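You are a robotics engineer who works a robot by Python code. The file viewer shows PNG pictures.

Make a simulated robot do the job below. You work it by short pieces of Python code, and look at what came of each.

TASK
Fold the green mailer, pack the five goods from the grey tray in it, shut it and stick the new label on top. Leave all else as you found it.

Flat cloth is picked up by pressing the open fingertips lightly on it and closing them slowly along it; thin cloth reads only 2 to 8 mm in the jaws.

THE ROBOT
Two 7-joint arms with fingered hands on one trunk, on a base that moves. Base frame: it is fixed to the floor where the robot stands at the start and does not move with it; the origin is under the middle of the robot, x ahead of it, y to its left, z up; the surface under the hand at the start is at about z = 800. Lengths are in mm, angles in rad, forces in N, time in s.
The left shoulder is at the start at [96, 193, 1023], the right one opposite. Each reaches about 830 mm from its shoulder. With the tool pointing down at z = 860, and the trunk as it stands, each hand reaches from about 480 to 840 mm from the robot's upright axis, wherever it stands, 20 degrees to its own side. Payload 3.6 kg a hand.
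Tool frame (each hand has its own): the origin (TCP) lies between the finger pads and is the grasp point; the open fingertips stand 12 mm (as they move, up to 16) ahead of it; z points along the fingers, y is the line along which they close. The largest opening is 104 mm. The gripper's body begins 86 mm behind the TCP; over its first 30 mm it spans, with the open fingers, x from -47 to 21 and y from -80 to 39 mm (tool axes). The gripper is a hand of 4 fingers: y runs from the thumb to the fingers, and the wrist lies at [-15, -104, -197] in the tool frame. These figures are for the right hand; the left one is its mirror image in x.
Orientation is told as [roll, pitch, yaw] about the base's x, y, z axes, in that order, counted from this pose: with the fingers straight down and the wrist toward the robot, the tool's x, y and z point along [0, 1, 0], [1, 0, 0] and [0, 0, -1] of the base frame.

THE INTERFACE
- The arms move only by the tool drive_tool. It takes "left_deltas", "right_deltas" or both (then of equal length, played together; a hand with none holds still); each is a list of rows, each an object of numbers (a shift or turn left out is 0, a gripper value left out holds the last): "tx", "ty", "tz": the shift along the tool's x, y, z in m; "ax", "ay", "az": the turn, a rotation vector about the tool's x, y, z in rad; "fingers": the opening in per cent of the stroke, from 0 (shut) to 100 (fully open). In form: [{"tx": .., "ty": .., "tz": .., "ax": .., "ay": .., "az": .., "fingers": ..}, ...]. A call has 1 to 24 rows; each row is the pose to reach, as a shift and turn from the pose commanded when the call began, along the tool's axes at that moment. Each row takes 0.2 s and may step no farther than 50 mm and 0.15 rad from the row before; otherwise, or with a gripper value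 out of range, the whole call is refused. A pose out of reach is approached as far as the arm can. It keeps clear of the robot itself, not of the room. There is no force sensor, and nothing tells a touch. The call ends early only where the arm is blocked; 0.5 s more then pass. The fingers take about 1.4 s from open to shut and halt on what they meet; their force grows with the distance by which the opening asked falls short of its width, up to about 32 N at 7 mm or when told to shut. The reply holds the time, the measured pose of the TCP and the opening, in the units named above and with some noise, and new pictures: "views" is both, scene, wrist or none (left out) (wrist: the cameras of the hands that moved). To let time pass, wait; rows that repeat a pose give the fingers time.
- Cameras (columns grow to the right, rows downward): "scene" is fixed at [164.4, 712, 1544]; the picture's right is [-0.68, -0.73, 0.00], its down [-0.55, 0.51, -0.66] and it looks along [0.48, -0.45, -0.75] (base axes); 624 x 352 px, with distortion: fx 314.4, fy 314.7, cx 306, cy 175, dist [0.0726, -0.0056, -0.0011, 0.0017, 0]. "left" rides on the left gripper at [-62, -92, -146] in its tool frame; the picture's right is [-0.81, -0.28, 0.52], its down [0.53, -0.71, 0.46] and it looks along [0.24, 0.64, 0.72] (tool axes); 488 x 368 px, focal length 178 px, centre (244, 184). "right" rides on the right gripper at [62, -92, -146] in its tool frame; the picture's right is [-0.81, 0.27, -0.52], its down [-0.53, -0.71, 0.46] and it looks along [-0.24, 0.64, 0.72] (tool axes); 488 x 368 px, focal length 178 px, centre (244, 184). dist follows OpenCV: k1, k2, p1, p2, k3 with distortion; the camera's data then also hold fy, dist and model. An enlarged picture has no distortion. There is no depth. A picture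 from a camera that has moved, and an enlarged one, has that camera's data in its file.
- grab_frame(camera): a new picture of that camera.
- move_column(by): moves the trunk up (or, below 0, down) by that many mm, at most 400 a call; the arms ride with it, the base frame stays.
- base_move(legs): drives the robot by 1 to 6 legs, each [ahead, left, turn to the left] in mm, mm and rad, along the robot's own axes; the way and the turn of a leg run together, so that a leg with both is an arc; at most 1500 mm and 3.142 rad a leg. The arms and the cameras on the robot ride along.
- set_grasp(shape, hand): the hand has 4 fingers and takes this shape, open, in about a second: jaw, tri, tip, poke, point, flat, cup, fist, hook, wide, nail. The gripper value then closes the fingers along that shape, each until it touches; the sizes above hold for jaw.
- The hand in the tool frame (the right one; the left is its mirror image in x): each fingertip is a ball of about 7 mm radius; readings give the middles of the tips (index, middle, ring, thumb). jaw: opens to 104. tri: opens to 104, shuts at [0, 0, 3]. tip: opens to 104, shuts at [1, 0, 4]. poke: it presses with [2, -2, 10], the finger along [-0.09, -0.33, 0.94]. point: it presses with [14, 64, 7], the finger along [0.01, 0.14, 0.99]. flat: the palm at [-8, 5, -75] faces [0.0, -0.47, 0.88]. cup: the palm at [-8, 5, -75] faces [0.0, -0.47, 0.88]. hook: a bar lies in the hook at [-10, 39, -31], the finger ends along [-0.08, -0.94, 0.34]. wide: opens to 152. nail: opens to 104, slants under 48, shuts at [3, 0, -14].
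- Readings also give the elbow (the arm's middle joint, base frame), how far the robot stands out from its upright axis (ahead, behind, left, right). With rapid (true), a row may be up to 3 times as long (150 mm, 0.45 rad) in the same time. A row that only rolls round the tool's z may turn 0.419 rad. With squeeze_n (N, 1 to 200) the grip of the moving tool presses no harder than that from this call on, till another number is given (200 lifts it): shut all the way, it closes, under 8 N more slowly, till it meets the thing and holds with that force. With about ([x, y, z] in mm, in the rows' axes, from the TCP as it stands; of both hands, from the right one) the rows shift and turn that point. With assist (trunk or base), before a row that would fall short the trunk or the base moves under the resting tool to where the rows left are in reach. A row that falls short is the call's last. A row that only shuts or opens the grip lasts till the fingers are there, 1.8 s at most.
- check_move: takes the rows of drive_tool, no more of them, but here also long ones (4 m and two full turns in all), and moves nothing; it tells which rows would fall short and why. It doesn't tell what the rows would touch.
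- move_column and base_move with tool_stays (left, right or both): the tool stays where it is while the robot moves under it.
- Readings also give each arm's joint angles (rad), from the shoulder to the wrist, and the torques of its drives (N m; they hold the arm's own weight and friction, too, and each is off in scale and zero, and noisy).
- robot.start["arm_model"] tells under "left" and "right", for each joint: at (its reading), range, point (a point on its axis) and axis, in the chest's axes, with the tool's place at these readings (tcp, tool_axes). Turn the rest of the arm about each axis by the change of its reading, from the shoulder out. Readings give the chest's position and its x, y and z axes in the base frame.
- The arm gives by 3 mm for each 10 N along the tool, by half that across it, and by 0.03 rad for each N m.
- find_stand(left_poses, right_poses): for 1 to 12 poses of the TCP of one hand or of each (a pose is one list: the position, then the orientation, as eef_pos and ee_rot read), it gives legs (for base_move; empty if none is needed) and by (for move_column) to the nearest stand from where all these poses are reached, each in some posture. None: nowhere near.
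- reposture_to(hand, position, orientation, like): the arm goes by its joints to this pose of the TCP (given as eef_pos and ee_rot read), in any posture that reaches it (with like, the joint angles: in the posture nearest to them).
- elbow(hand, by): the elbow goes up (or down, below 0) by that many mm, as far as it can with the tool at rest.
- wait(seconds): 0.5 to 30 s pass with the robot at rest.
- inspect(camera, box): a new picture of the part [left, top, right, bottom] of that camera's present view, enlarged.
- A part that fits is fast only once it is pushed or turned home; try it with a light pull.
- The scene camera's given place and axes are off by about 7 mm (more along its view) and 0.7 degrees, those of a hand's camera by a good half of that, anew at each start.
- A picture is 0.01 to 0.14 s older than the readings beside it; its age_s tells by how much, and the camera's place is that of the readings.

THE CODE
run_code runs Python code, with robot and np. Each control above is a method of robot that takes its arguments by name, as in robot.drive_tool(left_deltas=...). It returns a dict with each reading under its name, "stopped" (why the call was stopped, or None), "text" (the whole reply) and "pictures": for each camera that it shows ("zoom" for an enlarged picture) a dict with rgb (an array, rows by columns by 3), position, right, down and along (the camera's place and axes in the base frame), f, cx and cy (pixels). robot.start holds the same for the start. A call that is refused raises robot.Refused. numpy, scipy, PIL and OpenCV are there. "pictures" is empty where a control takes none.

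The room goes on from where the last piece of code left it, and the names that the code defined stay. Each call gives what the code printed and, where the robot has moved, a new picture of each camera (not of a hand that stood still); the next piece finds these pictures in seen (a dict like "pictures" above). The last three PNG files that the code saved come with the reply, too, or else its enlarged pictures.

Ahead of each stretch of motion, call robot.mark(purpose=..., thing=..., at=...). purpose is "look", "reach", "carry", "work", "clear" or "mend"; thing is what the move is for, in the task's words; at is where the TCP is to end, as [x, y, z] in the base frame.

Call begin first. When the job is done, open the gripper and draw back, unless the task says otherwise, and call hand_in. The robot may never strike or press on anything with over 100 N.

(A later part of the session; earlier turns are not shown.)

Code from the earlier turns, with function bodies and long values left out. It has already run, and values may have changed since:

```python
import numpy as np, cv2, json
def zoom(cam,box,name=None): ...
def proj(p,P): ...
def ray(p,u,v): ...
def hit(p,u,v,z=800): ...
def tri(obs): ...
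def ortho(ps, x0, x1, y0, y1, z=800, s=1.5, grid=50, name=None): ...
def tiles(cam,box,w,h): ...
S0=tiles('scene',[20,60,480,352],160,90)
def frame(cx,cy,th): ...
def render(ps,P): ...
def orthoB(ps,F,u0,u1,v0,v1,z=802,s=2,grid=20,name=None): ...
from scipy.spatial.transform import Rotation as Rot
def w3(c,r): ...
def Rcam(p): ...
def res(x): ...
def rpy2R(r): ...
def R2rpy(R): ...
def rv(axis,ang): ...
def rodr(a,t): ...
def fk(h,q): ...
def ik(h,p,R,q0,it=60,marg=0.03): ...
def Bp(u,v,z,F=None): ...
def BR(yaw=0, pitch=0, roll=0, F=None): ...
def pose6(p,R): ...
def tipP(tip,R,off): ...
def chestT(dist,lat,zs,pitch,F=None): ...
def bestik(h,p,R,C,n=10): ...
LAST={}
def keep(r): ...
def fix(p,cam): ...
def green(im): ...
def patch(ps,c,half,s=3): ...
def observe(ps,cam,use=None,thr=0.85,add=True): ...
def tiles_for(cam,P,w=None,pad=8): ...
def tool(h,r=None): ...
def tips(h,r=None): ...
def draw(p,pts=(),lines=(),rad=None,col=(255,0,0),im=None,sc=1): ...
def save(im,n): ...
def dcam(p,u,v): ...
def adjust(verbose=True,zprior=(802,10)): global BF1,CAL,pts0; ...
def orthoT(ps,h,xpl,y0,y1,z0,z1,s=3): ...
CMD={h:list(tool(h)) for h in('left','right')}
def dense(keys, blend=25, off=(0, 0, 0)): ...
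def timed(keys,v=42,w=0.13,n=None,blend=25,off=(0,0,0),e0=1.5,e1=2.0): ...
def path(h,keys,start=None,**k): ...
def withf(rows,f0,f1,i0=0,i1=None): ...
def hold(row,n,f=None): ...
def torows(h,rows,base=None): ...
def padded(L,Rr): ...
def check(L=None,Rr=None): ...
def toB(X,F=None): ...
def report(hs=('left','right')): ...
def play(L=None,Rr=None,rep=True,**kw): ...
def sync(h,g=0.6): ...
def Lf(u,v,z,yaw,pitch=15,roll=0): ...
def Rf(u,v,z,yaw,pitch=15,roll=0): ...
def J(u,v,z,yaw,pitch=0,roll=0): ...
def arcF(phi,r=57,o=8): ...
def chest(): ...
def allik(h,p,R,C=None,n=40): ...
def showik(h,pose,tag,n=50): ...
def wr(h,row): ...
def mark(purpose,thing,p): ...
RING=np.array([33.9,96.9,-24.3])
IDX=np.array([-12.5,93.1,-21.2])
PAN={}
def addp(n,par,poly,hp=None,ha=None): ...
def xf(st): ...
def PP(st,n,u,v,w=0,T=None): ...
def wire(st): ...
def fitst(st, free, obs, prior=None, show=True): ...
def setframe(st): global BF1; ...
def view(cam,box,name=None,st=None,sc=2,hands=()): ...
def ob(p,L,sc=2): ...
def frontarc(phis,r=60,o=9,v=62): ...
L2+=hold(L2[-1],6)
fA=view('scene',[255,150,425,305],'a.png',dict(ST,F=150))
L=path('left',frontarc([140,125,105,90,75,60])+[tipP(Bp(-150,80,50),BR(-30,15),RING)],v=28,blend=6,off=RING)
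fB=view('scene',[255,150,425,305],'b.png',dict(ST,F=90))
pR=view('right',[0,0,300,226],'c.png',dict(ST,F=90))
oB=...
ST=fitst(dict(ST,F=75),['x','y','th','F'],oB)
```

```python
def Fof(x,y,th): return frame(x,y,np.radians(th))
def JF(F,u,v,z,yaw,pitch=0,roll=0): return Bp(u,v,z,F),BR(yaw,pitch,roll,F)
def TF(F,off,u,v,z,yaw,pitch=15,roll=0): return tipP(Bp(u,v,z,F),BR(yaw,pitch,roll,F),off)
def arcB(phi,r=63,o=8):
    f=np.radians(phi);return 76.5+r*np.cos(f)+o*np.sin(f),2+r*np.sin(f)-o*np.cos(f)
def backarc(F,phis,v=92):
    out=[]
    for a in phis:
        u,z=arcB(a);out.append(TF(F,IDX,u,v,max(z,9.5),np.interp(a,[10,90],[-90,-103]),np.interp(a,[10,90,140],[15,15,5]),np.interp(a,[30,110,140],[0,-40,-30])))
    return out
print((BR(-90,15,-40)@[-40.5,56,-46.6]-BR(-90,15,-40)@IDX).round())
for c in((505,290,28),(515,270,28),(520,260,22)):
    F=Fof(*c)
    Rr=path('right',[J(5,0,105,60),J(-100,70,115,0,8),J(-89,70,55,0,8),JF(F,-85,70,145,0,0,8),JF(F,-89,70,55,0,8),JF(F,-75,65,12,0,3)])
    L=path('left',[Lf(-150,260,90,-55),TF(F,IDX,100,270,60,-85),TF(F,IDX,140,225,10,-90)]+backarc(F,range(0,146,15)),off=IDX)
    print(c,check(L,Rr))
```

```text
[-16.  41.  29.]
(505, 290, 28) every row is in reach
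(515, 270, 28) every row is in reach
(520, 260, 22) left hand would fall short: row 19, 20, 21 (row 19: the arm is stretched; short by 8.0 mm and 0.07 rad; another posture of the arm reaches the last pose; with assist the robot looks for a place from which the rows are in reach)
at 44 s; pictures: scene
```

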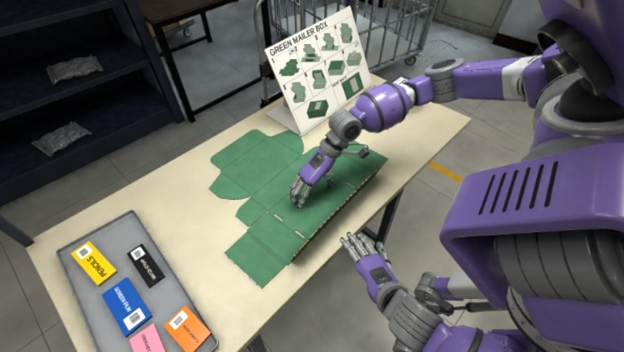

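```python
def seg(a,b,r0,r1,n=4):
    a=np.array(a,float);b=np.array(b,float);return [(a+(b-a)*t,r0+(r1-r0)*t) for t in np.linspace(0,1,n)]
def handS(h,shape,f=100):
    S={};t=(f if f is not None else 100)/100
    S['palm']=[(np.array([x,y,z],float),17) for x in(4,-13,-30) for y,z in((18,-80),(-5,-97),(-28,-113),(-48,-130))]
    S['wrist']=[(np.array([-15,-62,-142.]),33),(np.array([-15,-80,-165.]),35),(np.array([-15,-104,-197.]),56)]
    S['cam']=[(np.array([66,-98,-155.]),22),(np.array([30,-90,-160.]),12)]
    for n,x0,x1,xf_,yf,zf in(('index',9,6,12.5,93,-21.2),('middle',-11,-11,-10.9,106,-18.4),('ring',-31,-27.6,-33.9,97,-24.3)):
        m=(x0,25,-72)
        if shape=='flat': S[n]=seg(m,(xf_,yf,zf),10,7.5,8)
        else:
            pip=((x0+x1)/2,27+20*t,-29-3*t);tip=(x1,7+52*t,3.5 if n!='ring' else 0)
            S[n]=seg(m,pip,10,10)+seg(pip,tip,10,7)
    if shape=='flat': S['thumb']=seg((15,-32,-92),(33,5,-68),17,13)+seg((33,5,-68),(40.5,56,-46.6),12,8,5)
    else:
        mc=(0,-32-15*t,-49);S['thumb']=seg((0,-30,-85),(0,-31-7*t,-68),17,17,2)+seg(mc,(0,-20-35*t,-19),12,10)+seg((0,-20-35*t,-19),(0,-8-51*t,2.5),10,7.5,3)
    mi=np.array([-1,1,1]) if h=='left' else np.ones(3)
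    return {k:(np.array([a*mi for a,_ in v]),np.array([b for _,b in v])) for k,v in S.items()}
def pdist(n,T,X):
    R,t=T[n];Lc=(X-t)@R;poly=PAN[n]['poly'][:,:2];A=poly;Bq=np.roll(poly,-1,0);d=Bq-A
    q=Lc[:,None,:2]-A[None];s=np.clip((q*d).sum(-1)/(d*d).sum(-1),0,1);e=np.linalg.norm(q-s[...,None]*d,axis=-1).min(1)
    c=((A[None,:,1]>Lc[:,None,1])!=(Bq[None,:,1]>Lc[:,None,1]))&(Lc[:,None,0]<d[None,:,0]*(Lc[:,None,1]-A[None,:,1])/(d[None,:,1]+1e-9)+A[None,:,0])
    e[c.sum(1)%2==1]=0
    return np.hypot(e,Lc[:,2]+1)-1.4
def xedge(y): return 407.3-0.0533*(y-283)
def clear(h,shape,rows,st,f0=100,lim=8,skip=()):
    out={};f=f0
    for i,(p,R,ff) in enumerate(rows):
        f=ff if ff is not None else f
        s=st[i] if isinstance(st,list) else st;T=xf(s)
        for k,(C,r) in handS(h,shape,f).items():
            X=p+C@R.T
            dd={n:(pdist(n,T,X)-r).min() for n in PAN if n not in skip}
            dd['table']=(np.hypot(np.maximum(xedge(X[:,1])-X[:,0],0),np.maximum(X[:,2]-799.6,0))-r).min()
            for n,d in dd.items():
                if d<lim and d<out.get((k,n),(1e9,))[0]: out[(k,n)]=(round(float(d),1),i)
    return ' '.join('%s-%s:%g@%d'%(k[0],k[1],v[0],v[1]) for k,v in out.items())
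def fine(rows,k=3):
    out=[]
    for a,b in zip(rows[:-1],rows[1:]):
        w=Rot.from_matrix(a[1].T@b[1]).as_rotvec()
        for t in np.arange(k)/k: out.append((a[0]+t*(b[0]-a[0]),a[1]@Rot.from_rotvec(t*w).as_matrix(),a[2]))
    return out+[rows[-1]]
FT=Fof(505,290,28)
Rr=path('right',[J(8,-5,100,68),J(-60,45,135,25,5),J(-103,70,112,0,9),J(-88.5,70,54,0,9)],blend=22,e1=3)
Rr=withf(Rr,100,50,3,-3)
L=path('left',[Lf(-170,200,80,-45),Lf(-60,330,70,-60),TF(FT,IDX,120,290,45,-88)],off=IDX,blend=50)
print(len(Rr),len(L),check(L,Rr))
print(clear('right','jaw',fine(Rr),ST));print(clear('left','flat',fine(L),ST))
print(L[-1][0]+L[-1][1]@IDX)
```

```text
15 12 every row is in reach
index-base:6.8@0 middle-base:6.8@0 thumb-base:7.3@0

[474.80695794 602.39138946 845.        ]
at 46 s; pictures: scene
```

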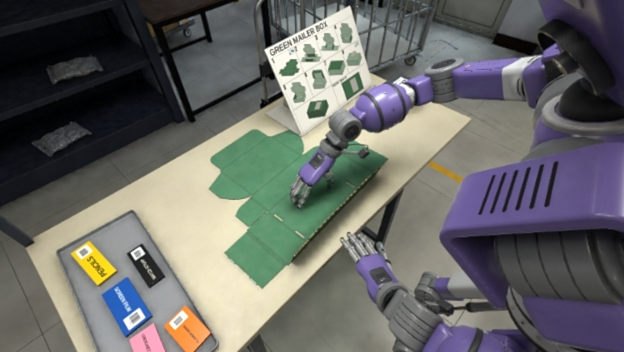

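```python
L=path('left',[Lf(-170,200,80,-45),TF(FT,IDX,150,325,55,-75)],off=IDX,blend=60,n=15)
print(len(Rr),len(L),check(L,Rr),clear('left','flat',fine(L),ST))
mark('reach','green mailer front wall',Rr[-1][0])
play(L,Rr)
fB=view('scene',[225,130,425,305],'a.png',ST,hands=['right'])
pR=view('right',[100,100,400,330],'b.png',ST,hands=['right'])
```

```text
15 15 every row is in reach 
left tcpB [-76.5 406.3  12.1] err [ 0.1 -0.3  1.7] [-0.002  0.003 -0.001] gap 95.9 tips [[-10.8, 95.6, -23.8], [10.8, 106.1, -19.7], [33.2, 97.4, -24.5], [-40.5, 56.0, -46.6]]
   tipsB [[-33.1, 331.1, 59.8], [-9.1, 335.1, 58.5], [3.0, 356.3, 60.8], [-83.3, 348.5, 71.7]]
   q [0.737, 0.88, -0.122, 0.96, 1.803, -1.395, -1.63] tau [8.78, 11.99, 5.2, 1.9, 0.93, 0.08, 0.06] elbowB [-386.  372.  237.]
right tcpB [-88.7  69.3  52.6] err [-0.2 -0.7 -1.4] [-0.005 -0.     0.   ] gap 51.9 tips [[5.9, 31.9, 4.4], [-10.8, 33.6, 4.8], [-27.0, 34.7, -0.1], [-0.4, -34.2, 3.0]]
   tipsB [[-56.5, 75.2, 53.2], [-54.8, 58.5, 53.2], [-54.5, 42.3, 58.3], [-122.0, 68.8, 44.3]]
   q [1.405, 0.087, -1.721, 1.888, 0.209, -1.876, 1.864] tau [17.46, -2.13, 8.86, 2.87, -0.69, 0.12, 0.0] elbowB [-127. -216.  248.]
t 52.1 chest [132.4, 206.3, 1227.7]
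at 52 s; pictures: scene, right, left, a.png, b.png
```

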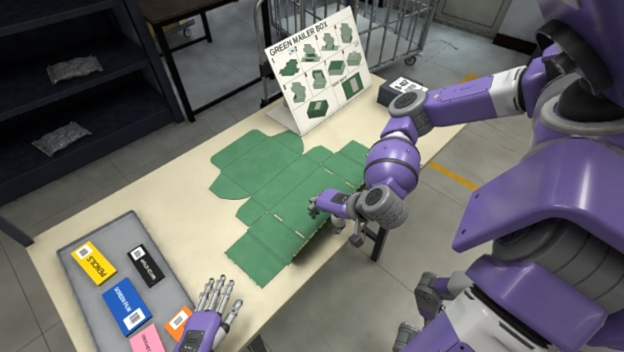

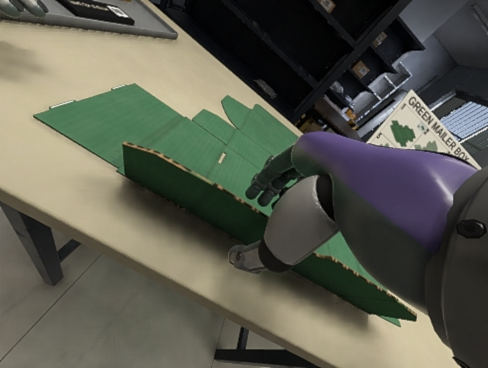

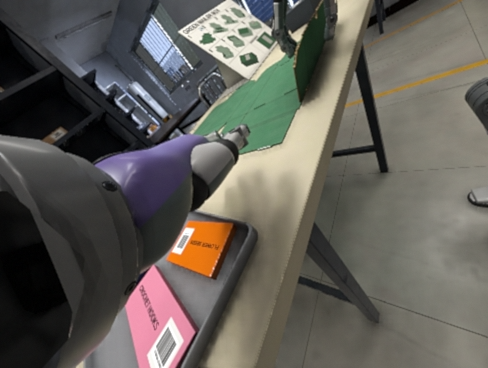

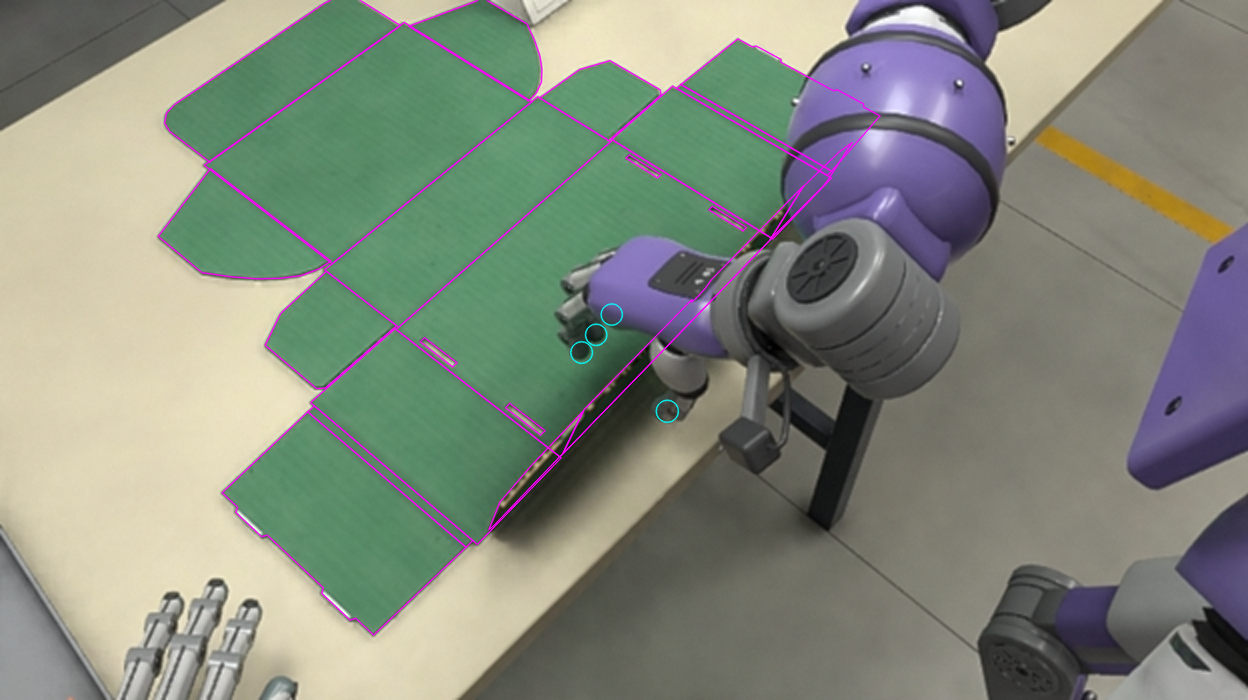

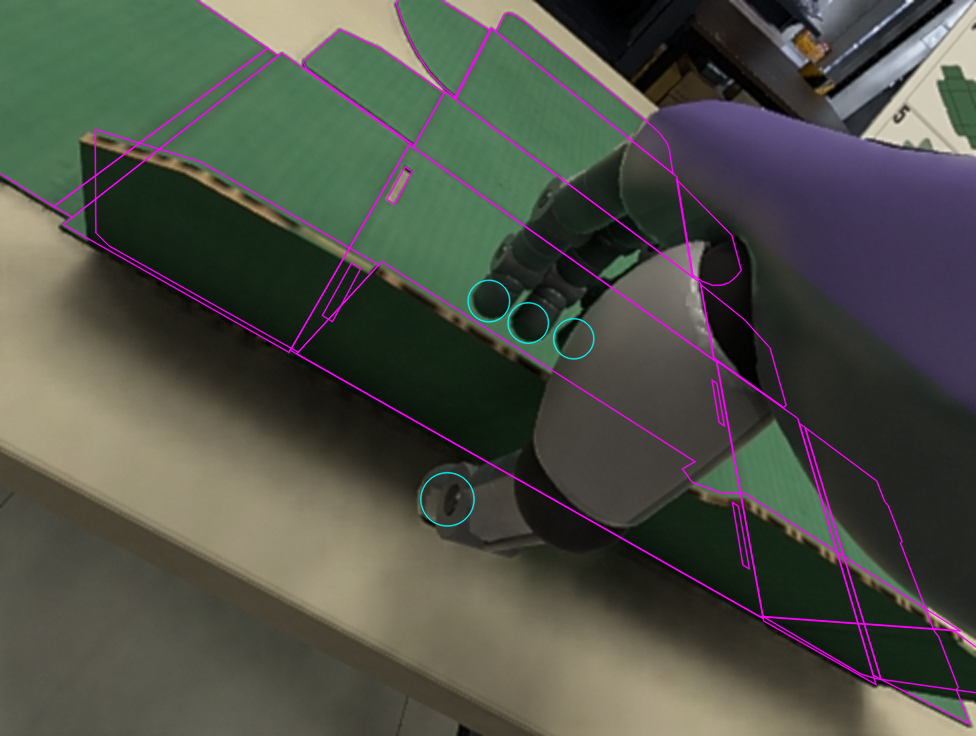

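```python
play(None,hold(CMD['right'],1,0.))
Rr=path('right',[J(-92,70,95,3,5,3),JF(FT,-80,70,140,0,2,8)],v=22,w=.06,blend=25,e0=2.5,e1=3)
print(len(Rr),check(None,Rr))
assert LAST['right_finger_gap']<6
mark('carry','green mailer',Rr[-1][0])
play(None,Rr)
fB=view('scene',[170,110,425,320],'a.png',None,hands=['right'])
pL=view('left',[170,0,370,170],'b.png',None)
```

```text
right tcpB [-88.7  69.4  52.8] err [-0.2 -0.6 -1.2] [-0.005 -0.     0.002] gap 0.0 tips [[5.7, 3.4, 4.7], [-11.0, 4.1, 2.4], [-28.1, 3.4, 1.1], [0.5, -8.9, 3.1]]
   tipsB [[-84.6, 75.1, 48.7], [-84.3, 58.4, 51.1], [-85.1, 41.3, 52.4], [-97.0, 69.9, 48.3]]
   q [1.405, 0.087, -1.721, 1.888, 0.209, -1.876, 1.864] tau [17.6, -2.72, 8.47, 2.14, -0.69, 0.1, 0.01] elbowB [-127. -216.  248.]
t 54.4 chest [132.4, 206.5, 1227.7]
11 every row is in reach
right tcpB [-152.    10.1  139.9] err [ 1.   1.3 -0.1] [-0.004  0.001 -0.006] gap 0.0 tips [[6.2, 3.4, 3.6], [-9.9, 2.3, 2.6], [-27.1, -1.7, -0.9], [1.5, -8.9, 2.0]]
   tipsB [[-151.2, 17.6, 137.3], [-146.3, 2.2, 136.1], [-143.7, -15.6, 137.1], [-160.9, 8.6, 137.8]]
   q [1.508, 0.442, -1.585, 2.471, 0.433, -1.731, 1.677] tau [16.37, -0.97, 8.39, 2.12, -0.55, 0.47, -0.02] elbowB [-107. -324.  285.]
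t 57.0 chest [132.4, 206.5, 1227.6]
at 57 s; pictures: scene, right, a.png, b.png
```

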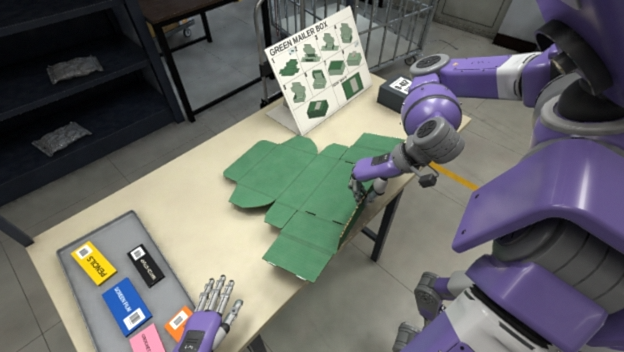

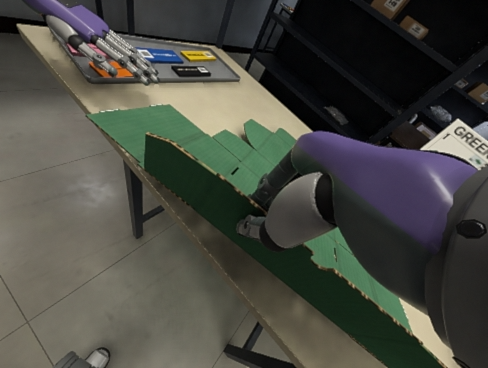

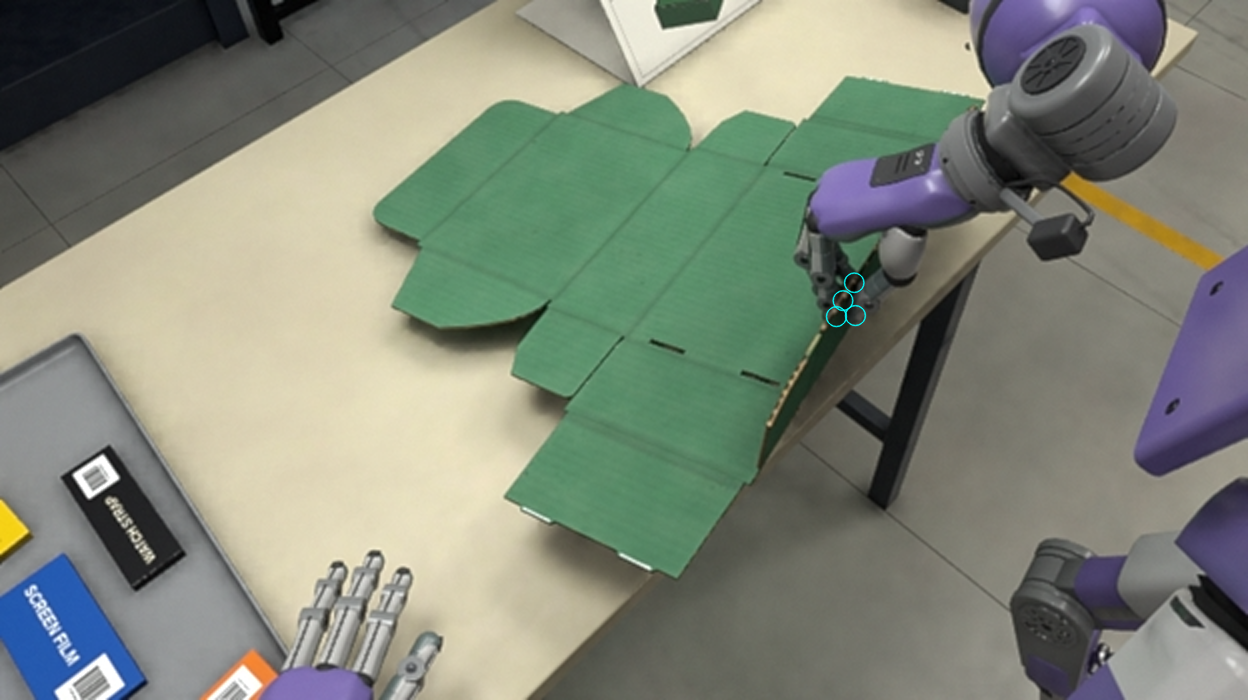

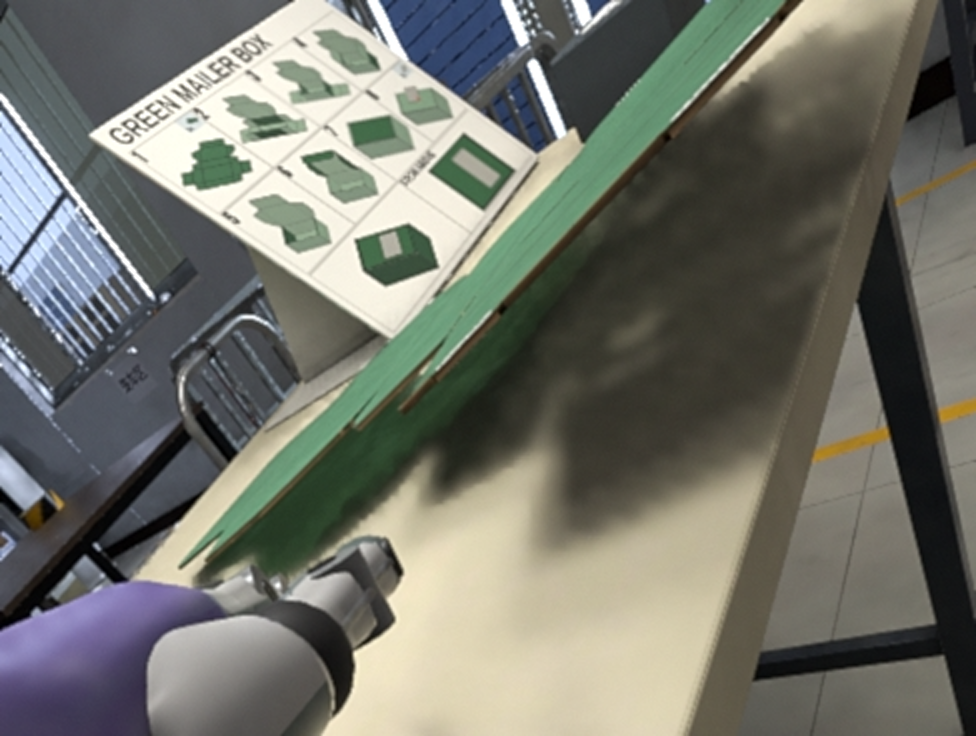

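```python
oS=ob(fB,[(505,497,'iL',70.3,281),(676,577,'iL',-70.3,281),(566,409,'sL',77.5,199.3),(751,483,'sL',-77.5,199.3),(511,373,'eBL',136.3,189.2),(391,306,'fL',272.3,178),(441,328,'fL',220.4,178),(417,245,'lid',303,110),(565,111,'lid',303,-110),(627,84,'fR',272.3,-178),(746,111,'eBR',148.8,-164.3),(846,77,'iR',70.3,-281),(650,341,'base',56.3,114),(778,383,'base',-56.3,114),(784,174,'base',56.3,-114),(769,427,'eFL',-136.3,189.2)])+ob(pL,[(399,409,'iL',70.3,281),(353,427,'eBL',136.3,189.2)])
sT=fitst(dict(ST,x=505,y=290,z=850,th=25,ry=12,rx=5),['x','y','z','th','ry','rx','F','B','lid','sL','sR','fL','fR'],oS,prior=dict(sL=3,sR=3,fL=2,fR=2,lid=4,B=4))
save(draw(fB,lines=wire(sT),sc=2,col=(255,0,255)),'a.png');save(draw(pL,lines=wire(sT),sc=2,col=(255,0,255)),'b.png')
FN=Fof(sT['x'],sT['y'],sT['th'])
for n,u,v in(('eBL',136.3,189.2),('eBL',82,189.2),('B',154,110),('lid',190,100),('fL',220.4,178),('fL',185,155),('iL',70.3,281),('fR',272.3,-178),('fR',220.4,-178),('base',-76.5,0)): X=PP(sT,n,u,v);print(n,u,v,X.round(),toB(X,FN).round())
```

```text
{'x': 489.5, 'y': 273.4, 'z': 870.7, 'th': 15.7, 'ry': 14.5, 'rx': 3.4, 'F': 71.8, 'B': 8.2, 'lid': -3.3, 'sL': 1.1, 'sR': -1.3, 'fL': -0.6, 'fR': -2.4} res [ 1.2  1.2  1.3  1.5  0.9  2.4  1.5  3.5  1.8  2.2 19.8  6.3  1.5  2.3  3.7  0.6  0.3  2.8]
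eBL 136.3 189.2 [570. 492. 856.] [136. 188.  56.]
eBL 82 189.2 [518. 477. 862.] [ 82. 189.  62.]
B 154 110 [607. 420. 849.] [153. 109.  49.]
lid 190 100 [644. 419. 843.] [188.  99.  43.]
fL 220.4 178 [653. 503. 841.] [219. 177.  41.]
fL 185 155 [625. 471. 846.] [184. 154.  46.]
iL 70.3 281 [484. 563. 872.] [ 73. 280.  72.]
fR 272.3 -178 [793. 173. 810.] [ 265. -179.   10.]
fR 220.4 -178 [743. 159. 819.] [ 213. -178.   19.]
base -76.5 0 [418. 253. 890.] [-74.  -0.  90.]
at 57 s; pictures: a.png, b.png
```

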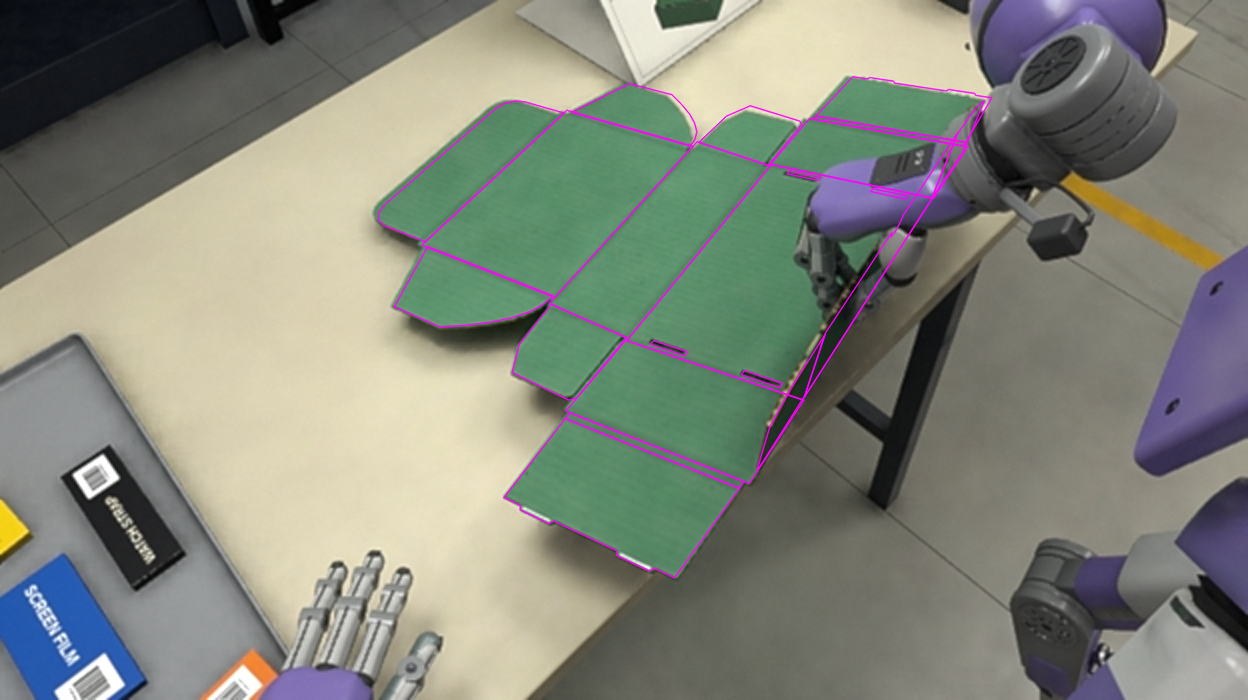

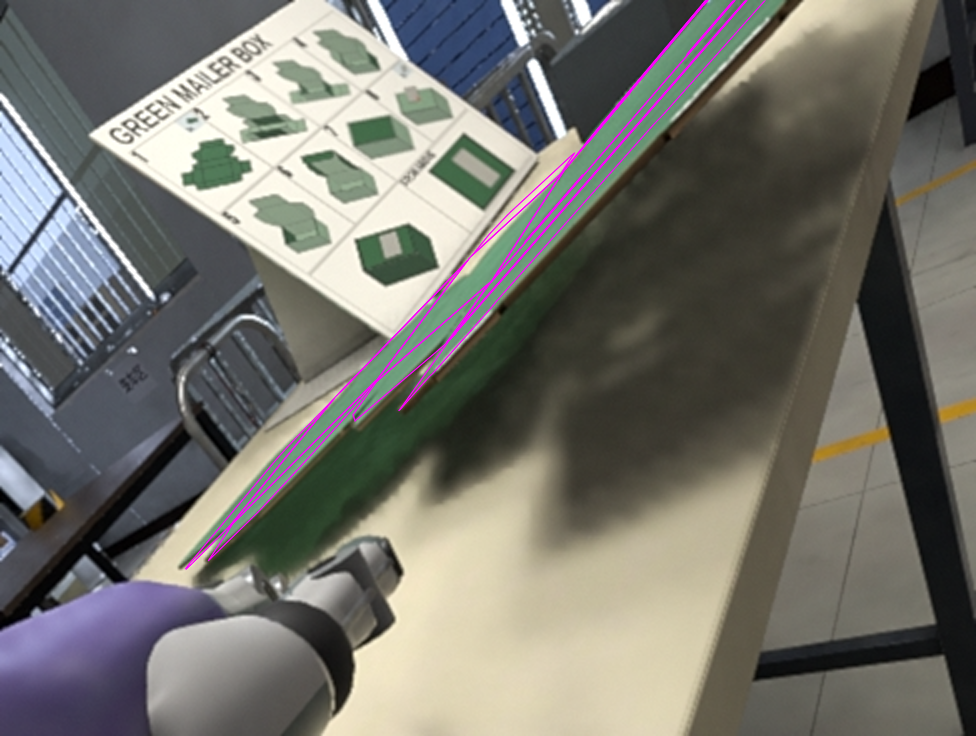

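```python
oS[10]=(fB,746/2,111/2,'eBR',136.3,-189.2)
sT=fitst(sT,['x','y','z','th','ry','rx','F','B','lid','sL','sR','fL','fR'],oS,prior=dict(sL=3,sR=3,fL=2,fR=2,lid=4,B=4))
FN=Fof(sT['x']+2,sT['y'],sT['th'])
bz=fix(zoom('scene',[270,105,340,150]),'scene')
old=[fix(p,'scene') for p in S0]
save(np.hstack([ortho(old,740,860,100,240,s=4,grid=20),ortho([bz],740,860,100,240,s=4,grid=20)]),'a.png')
for u0 in(140,150):
    L=path('left',[TF(FN,IDX,u0+5,270,22,-88),TF(FN,IDX,u0,200,10.5,-90),TF(FN,IDX,u0,92,10.5,-90)],off=IDX,v=34,blend=30,e1=3)
    print(len(L),check(L),clear('left','flat',fine(L),sT))
L2=path('left',backarc(FN,range(0,146,12)),start=L[-1],off=IDX,v=20,blend=6);print(check(L+L2))
```

```text
{'x': 492.0, 'y': 272.7, 'z': 866.3, 'th': 16.1, 'ry': 13.4, 'rx': 4.2, 'F': 72.8, 'B': 4.9, 'lid': 0.6, 'sL': 0.4, 'sR': -0.0, 'fL': -1.4, 'fR': -0.9} res [1.1 0.1 1.  1.2 0.2 1.  1.7 1.5 1.8 1.8 0.9 1.7 0.4 2.  0.4 1.8 0.7 1.4]
12 left hand would fall short: row 4, 5, 6, 7, 8 (row 4: the arm is stretched; short by 30.0 mm and 0.105 rad; another posture of the arm reaches the last pose; with assist the robot looks for a place from which the rows are in reach) index-table:3.4@33 middle-table:4@22 ring-table:7.4@21 ring-fL:-6.6@33 palm-eBL:-9.6@33 index-eBL:-3.7@33 middle-fL:0.8@33 palm-fL:3.3@33 thumb-eBL:5.7@33 ring-lid:7.3@33
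12 left hand would fall short: row 3, 4, 5, 6, 7, 8, 9, 10 (row 3: the arm is stretched; short by 4.0 mm and 0.017 rad; another posture of the arm reaches the last pose; with assist the robot looks for a place from which the rows are in reach) index-table:3.4@33 middle-table:4@23 ring-table:7.4@21 ring-fL:-8.7@33 middle-fL:-1.6@33 index-eBL:0.2@33 palm-eBL:-0.8@33 palm-fL:-1.6@33 ring-lid:5.9@33 thumb-eBL:4.9@33 index-fL:7.8@33
left hand would fall short: row 3, 4, 5, 6, 7, 8, 9, 10, 16, 17, 18, 19, 20 (row 3: the arm is stretched; short by 4.0 mm and 0.017 rad; another posture of the arm reaches the last pose; with assist the robot looks for a place from which the rows are in reach)
at 57 s; pictures: scene, a.png
```

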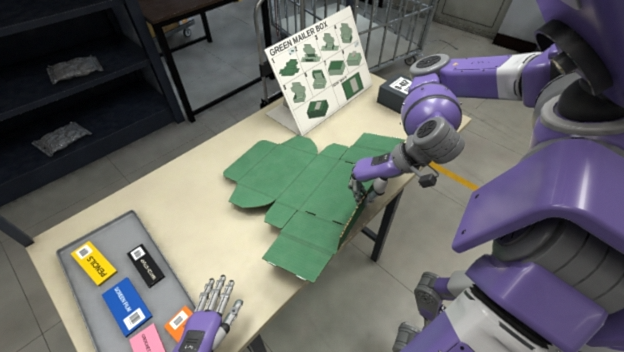

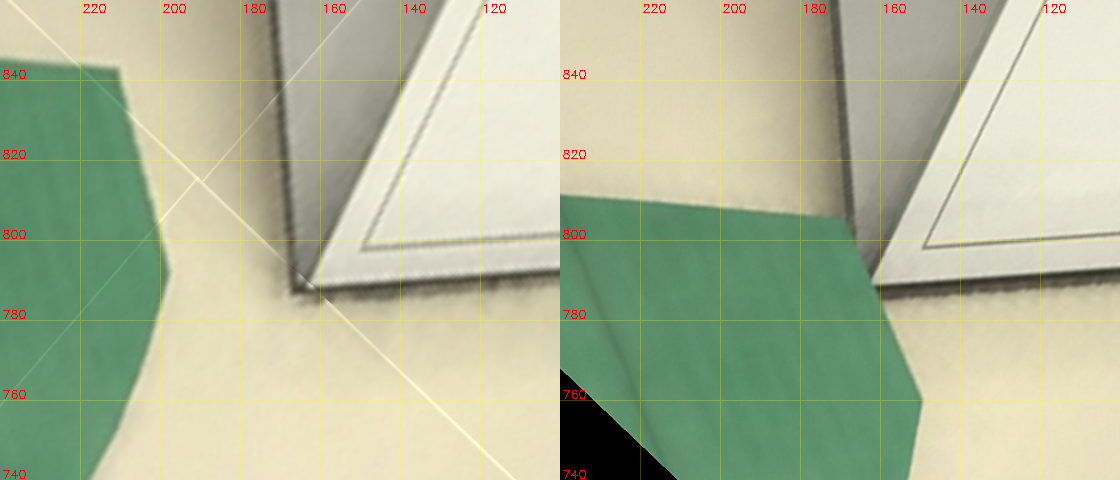

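```python
FW=Fof(0,0,0)
tg=(np.array([392,338,940.]),BR(41,2,10,FW))
Rr=path('right',[tg],v=12,w=.05,e0=2,e1=2.5)
print(len(Rr),check(None,Rr))
mark('carry','green mailer',Rr[-1][0])
play(None,Rr)
fB=view('scene',[170,110,425,320],'a.png',None,hands=['right'])
pL=view('left',[170,0,370,170],'b.png',None)
```

```text
7 every row is in reach
right tcpB [-159.5   33.5  139.9] err [ 0.6 -0.1 -0.1] [-0.     0.007 -0.003] gap 0.0 tips [[6.3, 5.2, 3.7], [-11.5, 1.4, 3.2], [-27.1, -1.7, -0.9], [1.5, -8.9, 2.0]]
   tipsB [[-159.1, 42.1, 137.5], [-152.2, 25.5, 134.7], [-145.6, 10.4, 135.9], [-167.9, 30.0, 137.9]]
   q [1.529, 0.469, -1.571, 2.429, 0.496, -1.496, 1.496] tau [17.25, -0.54, 8.91, 1.88, -0.56, 0.54, 0.06] elbowB [-110. -332.  289.]
t 58.7 chest [132.4, 206.4, 1227.6]
at 59 s; pictures: scene, right, a.png, b.png
```

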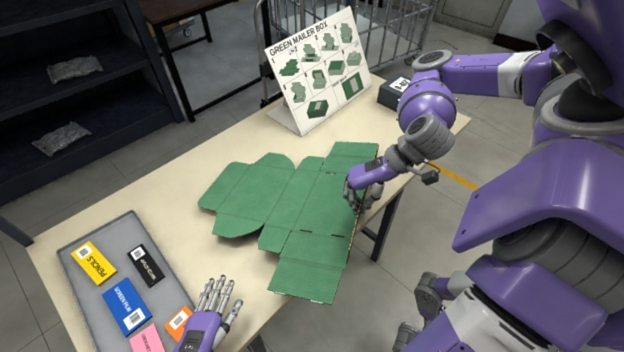

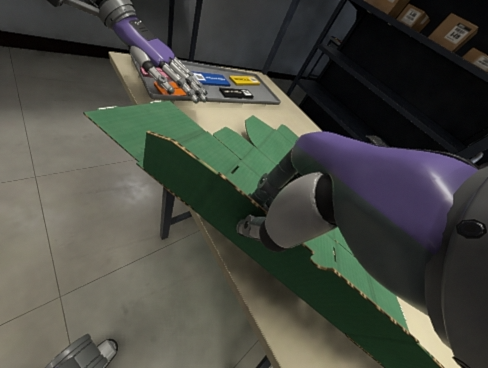

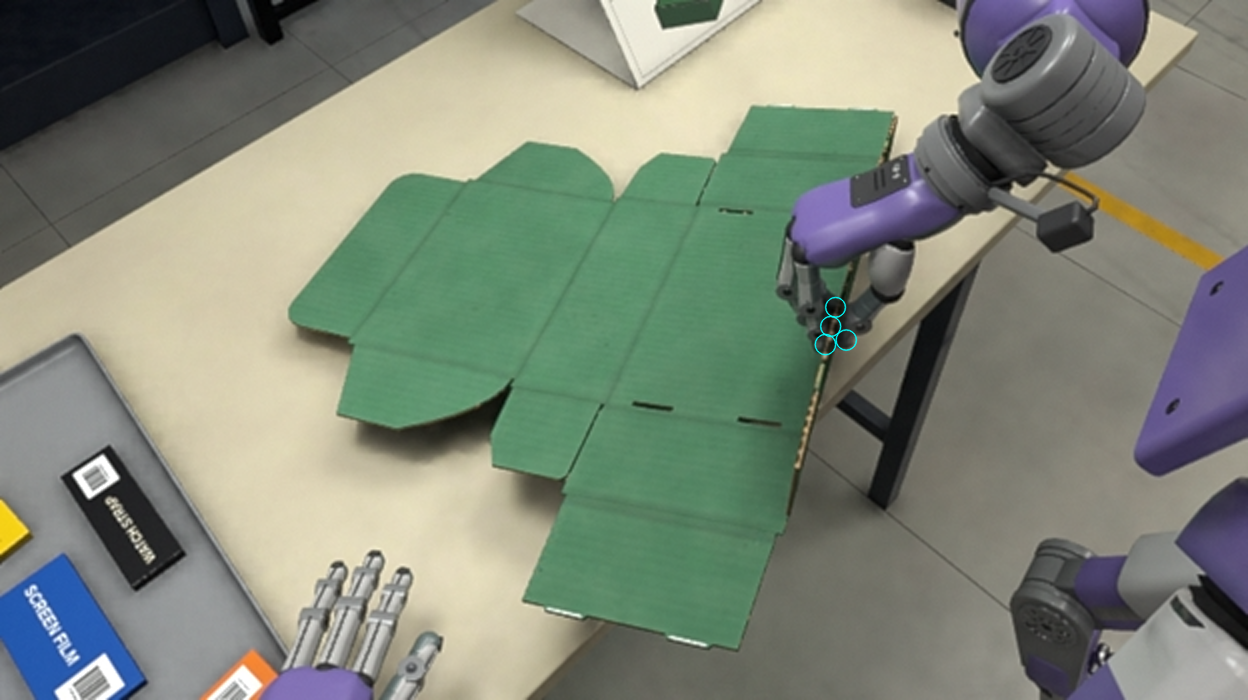

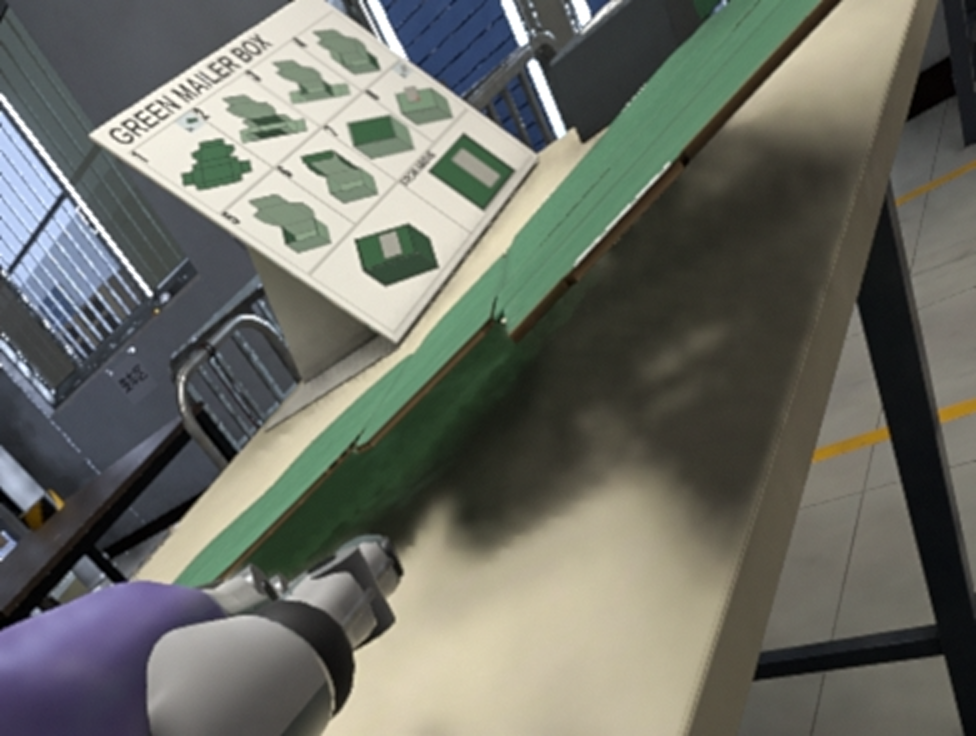

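```python
oS=ob(fB,[(524,599,'iL',70.3,281),(739,648,'iL',-70.3,281),(562,491,'sL',77.5,199.3),(783,533,'sL',-77.5,199.3),(492,464,'eBL',136.3,189.2),(337,412,'fL',272.3,178),(397,427,'fL',220.4,178),(349,342,'lid',303,110),(468,180,'lid',303,-110),(527,142,'fR',272.3,-178),(661,153,'eBR',136.3,-189.2),(752,106,'iR',70.3,-281),(633,403,'base',56.3,114),(780,424,'base',-56.3,114),(719,210,'base',56.3,-114),(797,466,'eFL',-136.3,189.2)])+ob(pL,[(510,337,'iL',70.3,281),(364,445,'eBL',136.3,189.2)])
sT=fitst(dict(sT,th=30,y=300),['x','y','z','th','ry','rx','F','B','lid','sL','sR','fL','fR'],oS,prior=dict(sL=3,sR=3,fL=2,fR=2,lid=4,B=4))
FN=Fof(sT['x']+2,sT['y']+1,sT['th'])
for n,u,v in(('eBL',136.3,189.2),('B',154,110),('fL',220.4,178),('iL',70.3,281),('base',-76.5,0)): X=PP(sT,n,u,v);print(n,u,v,X.round(),toB(X,FN).round())
print(toB(tips('left'),FN).round(),toB(tool('right')[0],FN))
for u0 in(140,146):
    L=path('left',[TF(FN,IDX,u0+5,255,22,-82),TF(FN,IDX,u0,190,11,-87),TF(FN,IDX,u0,92,11,-90)],off=IDX,v=34,blend=30,e1=3)
    print(len(L),check(L),clear('left','flat',fine(L),sT))
L2=path('left',backarc(FN,range(0,146,12)),start=L[-1],off=IDX,v=20,blend=6);print(check(L+L2))
```

```text
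{'x': 487.3, 'y': 319.6, 'z': 863.8, 'th': 30.0, 'ry': 11.8, 'rx': 7.5, 'F': 77.7, 'B': 3.3, 'lid': 1.9, 'sL': 0.0, 'sR': -0.1, 'fL': 0.3, 'fR': 0.1} res [0.8 0.7 0.5 0.2 0.5 0.8 0.4 0.  1.7 0.5 0.7 0.9 0.5 1.4 0.7 0.7 0.2 1.5]
eBL 136.3 189.2 [514. 551. 863.] [137. 187.  63.]
B 154 110 [567. 491. 851.] [152. 109.  51.]
fL 220.4 178 [592. 582. 852.] [220. 175.  52.]
iL 70.3 281 [414. 599. 886.] [ 74. 279.  86.]
base -76.5 0 [422. 282. 879.] [-77.   0.  79.]
[[162. 284.  59.]
 [185. 278.  58.]
 [205. 292.  60.]
 [123. 320.  71.]] [-75.15626812  63.31154422 139.9       ]
9 every row is in reach index-table:3.9@24 middle-table:4.5@15 ring-table:7.9@14 palm-eBL:-4.5@24 index-eBL:5.1@24 ring-fL:3.5@24 palm-fL:5@24
9 every row is in reach index-table:3.9@24 middle-table:4.5@15 ring-table:7.9@14 palm-eBL:-1.3@24 ring-fL:2.5@24 palm-fL:1.6@24 index-eBL:5.3@24
every row is in reach
at 59 s; pictures: scene
```

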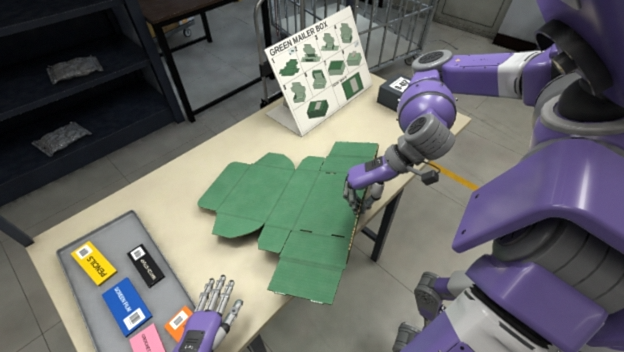

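```python
L=path('left',[TF(FN,IDX,148,255,22,-82),TF(FN,IDX,143,190,11,-87),TF(FN,IDX,141,92,11,-90)],off=IDX,v=32,blend=30,e1=3)
Rr=path('right',[JF(FN,-94,68,55,6,13,0)],v=16,w=.05,e0=2,e1=3)
Rall=hold(CMD['right'],len(L)-1)+Rr
print(len(L),len(Rall),check(L,Rall))
mark('reach','green mailer back wall',L[-1][0])
play(L,Rall)
fB=view('scene',[170,110,425,320],'a.png',None,hands=['right','left'])
pR=view('right',[60,60,360,290],'b.png',None)
```

```text
9 17 every row is in reach
left tcpB [  3.4 231.5 -33.1] err [0.  1.6 0.5] [-0.001 -0.002  0.001] gap 95.9 tips [[-10.8, 95.5, -24.5], [10.8, 106.1, -19.7], [33.2, 97.4, -24.5], [-40.5, 56.0, -46.6]]
   tipsB [[28.5, 148.7, 15.5], [52.9, 147.1, 13.6], [69.4, 165.0, 16.0], [-16.5, 176.7, 26.5]]
   q [0.89, 0.569, -0.332, 1.018, 1.578, -1.302, -1.555] tau [12.31, 5.54, 3.91, 3.59, 1.13, 0.0, -0.09] elbowB [-316.  301.  195.]
right tcpB [-179.    31.4   55.6] err [-0.4  1.3  0.6] [-0.    -0.001 -0.003] gap 0.0 tips [[6.4, 4.8, 4.6], [-10.5, 2.6, 3.4], [-26.8, 0.4, -0.3], [1.5, -8.9, 2.0]]
   tipsB [[-177.2, 39.7, 52.2], [-170.9, 23.9, 52.9], [-165.3, 8.3, 56.0], [-186.8, 28.6, 51.6]]
   q [1.346, 0.328, -1.922, 2.316, -0.106, -1.702, 1.623] tau [12.92, -1.27, 6.4, 3.19, -0.64, 0.25, 0.02] elbowB [-139. -296.  233.]
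t 62.6 chest [134.2, 208.3, 1227.6]
at 63 s; pictures: scene, right, left, a.png, b.png
```

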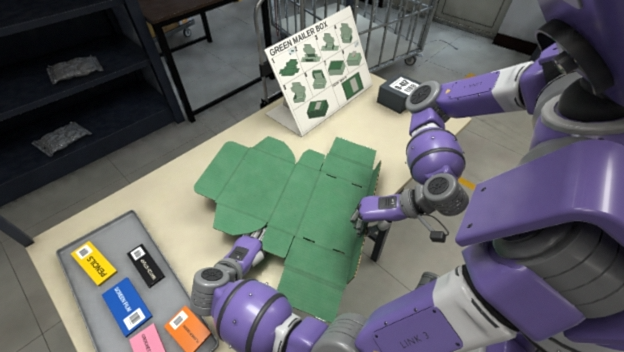

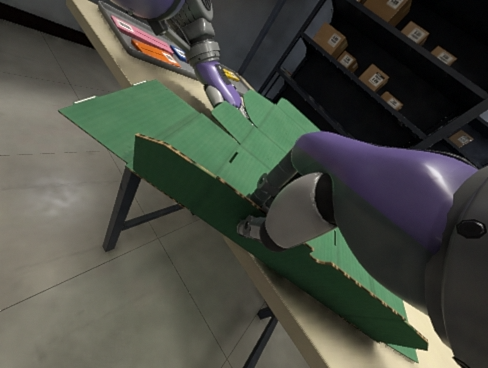

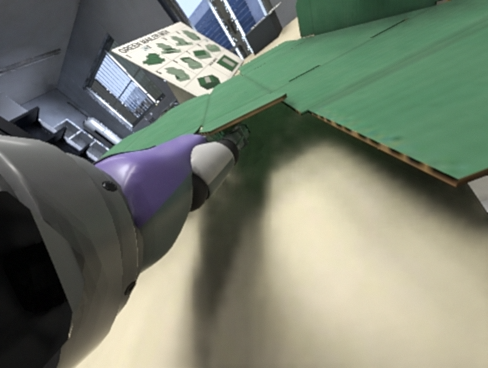

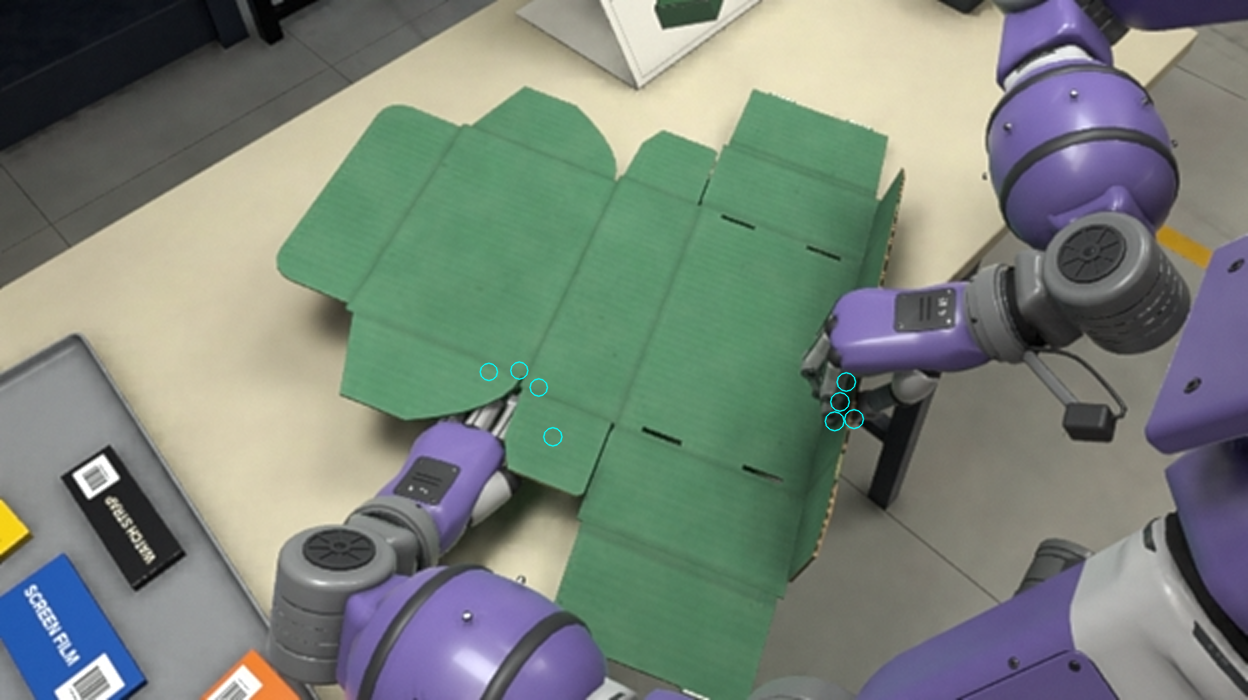

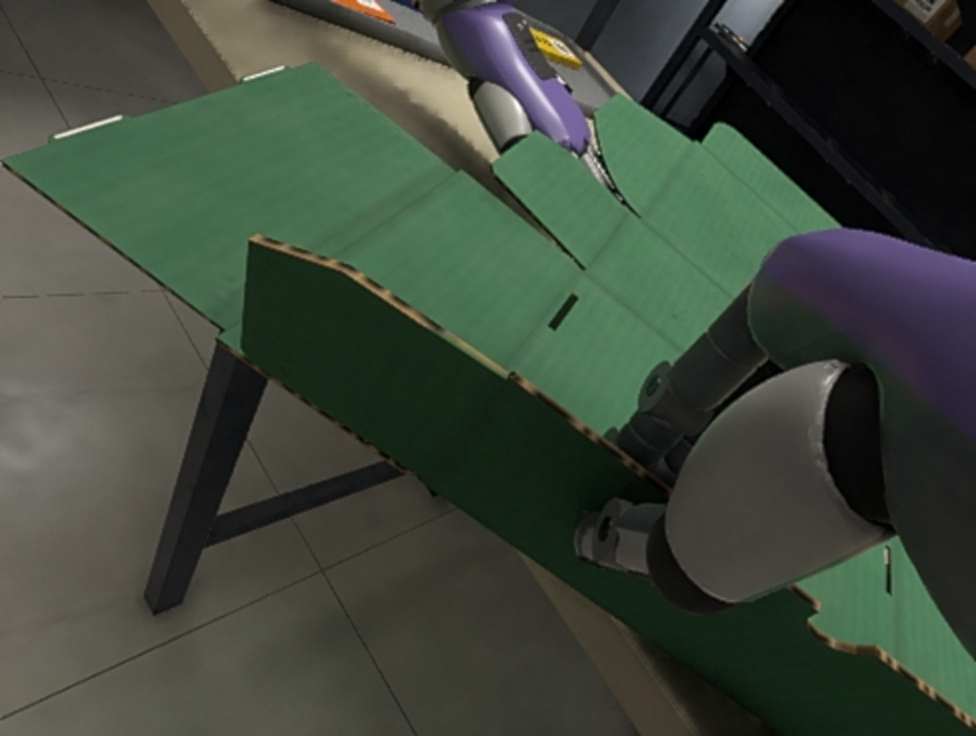

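```python
oS=ob(fB,[(579,518,'sL',77.5,199.3),(783,598,'sL',-77.5,199.3),(505,468,'eBL',136.3,189.2),(340,394,'fL',272.3,178),(405,419,'fL',220.4,178),(345,307,'lid',303,110),(465,123,'lid',303,-110),(525,86,'fR',272.3,-178),(663,130,'eBR',136.3,-189.2),(753,89,'iR',70.3,-281),(887,137,'iR',-70.3,-281),(642,429,'base',56.3,114),(782,480,'base',-56.3,114),(721,216,'base',56.3,-114),(815,556,'eFL',-136.3,189.2),(902,169,'eFR',-136.3,-189.2)])+ob(pR,[(2,160,'iL',-70.3,281),(313,62,'iL',70.3,281),(257,235,'eFL',-136.3,189.2),(460,169,'sL',77.5,199.3),(537,130,'eBL',136.3,189.2),(619,94,'fL',220.4,178),(515,372,'F',-154,117.5),(575,295,'base',56.3,114)])
sT=fitst(dict(sT,ry=-5,rx=3,z=815),['x','y','z','th','ry','rx','F','B','lid','sL','sR','fL','fR','eBL'],oS,prior=dict(sL=3,sR=3,fL=9,fR=2,lid=4,B=4))
FN=Fof(sT['x'],sT['y'],sT['th']);BF1=FN
for n,u,v in(('eBL',136.3,189.2),('B',154,110),('base',-76.5,120),('base',-76.5,-120),('base',-23,60),('base',76.5,120),('F',-154,60)): X=PP(sT,n,u,v);print(n,u,v,X.round(),toB(X,FN).round(),xedge(X[1]).round())
print(toB(tips('left'),FN).round(),toB(tool('right')[0],FN))
save(draw(fB,lines=wire(sT),sc=2,col=(255,0,255)),'a.png')
flat=dict(sT,z=802,rx=0,ry=0,F=76,B=12,eBL=20)
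for u,pit in((-82,3),(-88,3),(-76,10),(-92,0)):
    pz=tipP(Bp(u+59,62,9.3),BR(0,pit),[-11,59.2,4.5]);print(u,pit,toB(pz[0]).round(),clear('right','jaw',[pz+(100,)],flat))
```

```text
{'x': 484.3, 'y': 316.3, 'z': 818.0, 'th': 29.5, 'ry': -10.9, 'rx': 1.2, 'F': 86.7, 'B': 3.9, 'lid': -3.9, 'sL': -0.8, 'sR': 2.4, 'fL': 8.6, 'fR': 0.9, 'eBL': 5.7} res [1.5 0.5 2.4 6.1 5.7 1.4 0.4 0.4 1.2 0.4 0.1 0.3 1.4 0.8 0.8 0.5 0.6 0.5 0.6 0.5 1.4 9.5 0.7 1. ]
eBL 136.3 189.2 [505. 545. 859.] [130. 189.  59.] 393.0
B 154 110 [561. 486. 855.] [150. 110.  55.] 397.0
base -76.5 120 [359. 384. 806.] [-76. 120.   6.] 402.0
base -76.5 -120 [478. 175. 801.] [ -75. -120.    1.] 413.0
base -23 60 [435. 357. 815.] [-23.  60.  15.] 403.0
base 76.5 120 [490. 457. 835.] [ 75. 120.  35.] 398.0
F -154 60 [373. 321. 880.] [-94.  58.  80.] 405.0
[[149.  95.  15.]
 [171.  83.  14.]
 [193.  93.  16.]
 [119. 138.  26.]] [-87.87941274  69.69840352  55.6       ]
-82 3 [-82.  73.  11.] index-base:0.9@0 index-table:3.7@0 middle-base:0.9@0 middle-table:3.7@0 ring-base:4.4@0 ring-table:7.2@0
-88 3 [-88.  73.  11.] palm-F:7.7@0 index-base:0.9@0 index-table:3.7@0 middle-base:0.9@0 middle-table:3.7@0 ring-base:4.4@0 ring-table:7.2@0
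-76 10 [-76.  73.   3.] palm-F:2.8@0 index-base:0.9@0 index-table:3.7@0 middle-base:0.9@0 middle-table:3.7@0 ring-base:4.3@0 ring-table:7.1@0 thumb-F:6.3@0
-92 0 [-92.  73.  14.] index-base:0.9@0 index-table:3.7@0 middle-base:0.9@0 middle-table:3.7@0 ring-base:4.4@0 ring-table:7.2@0
at 63 s; pictures: a.png
```

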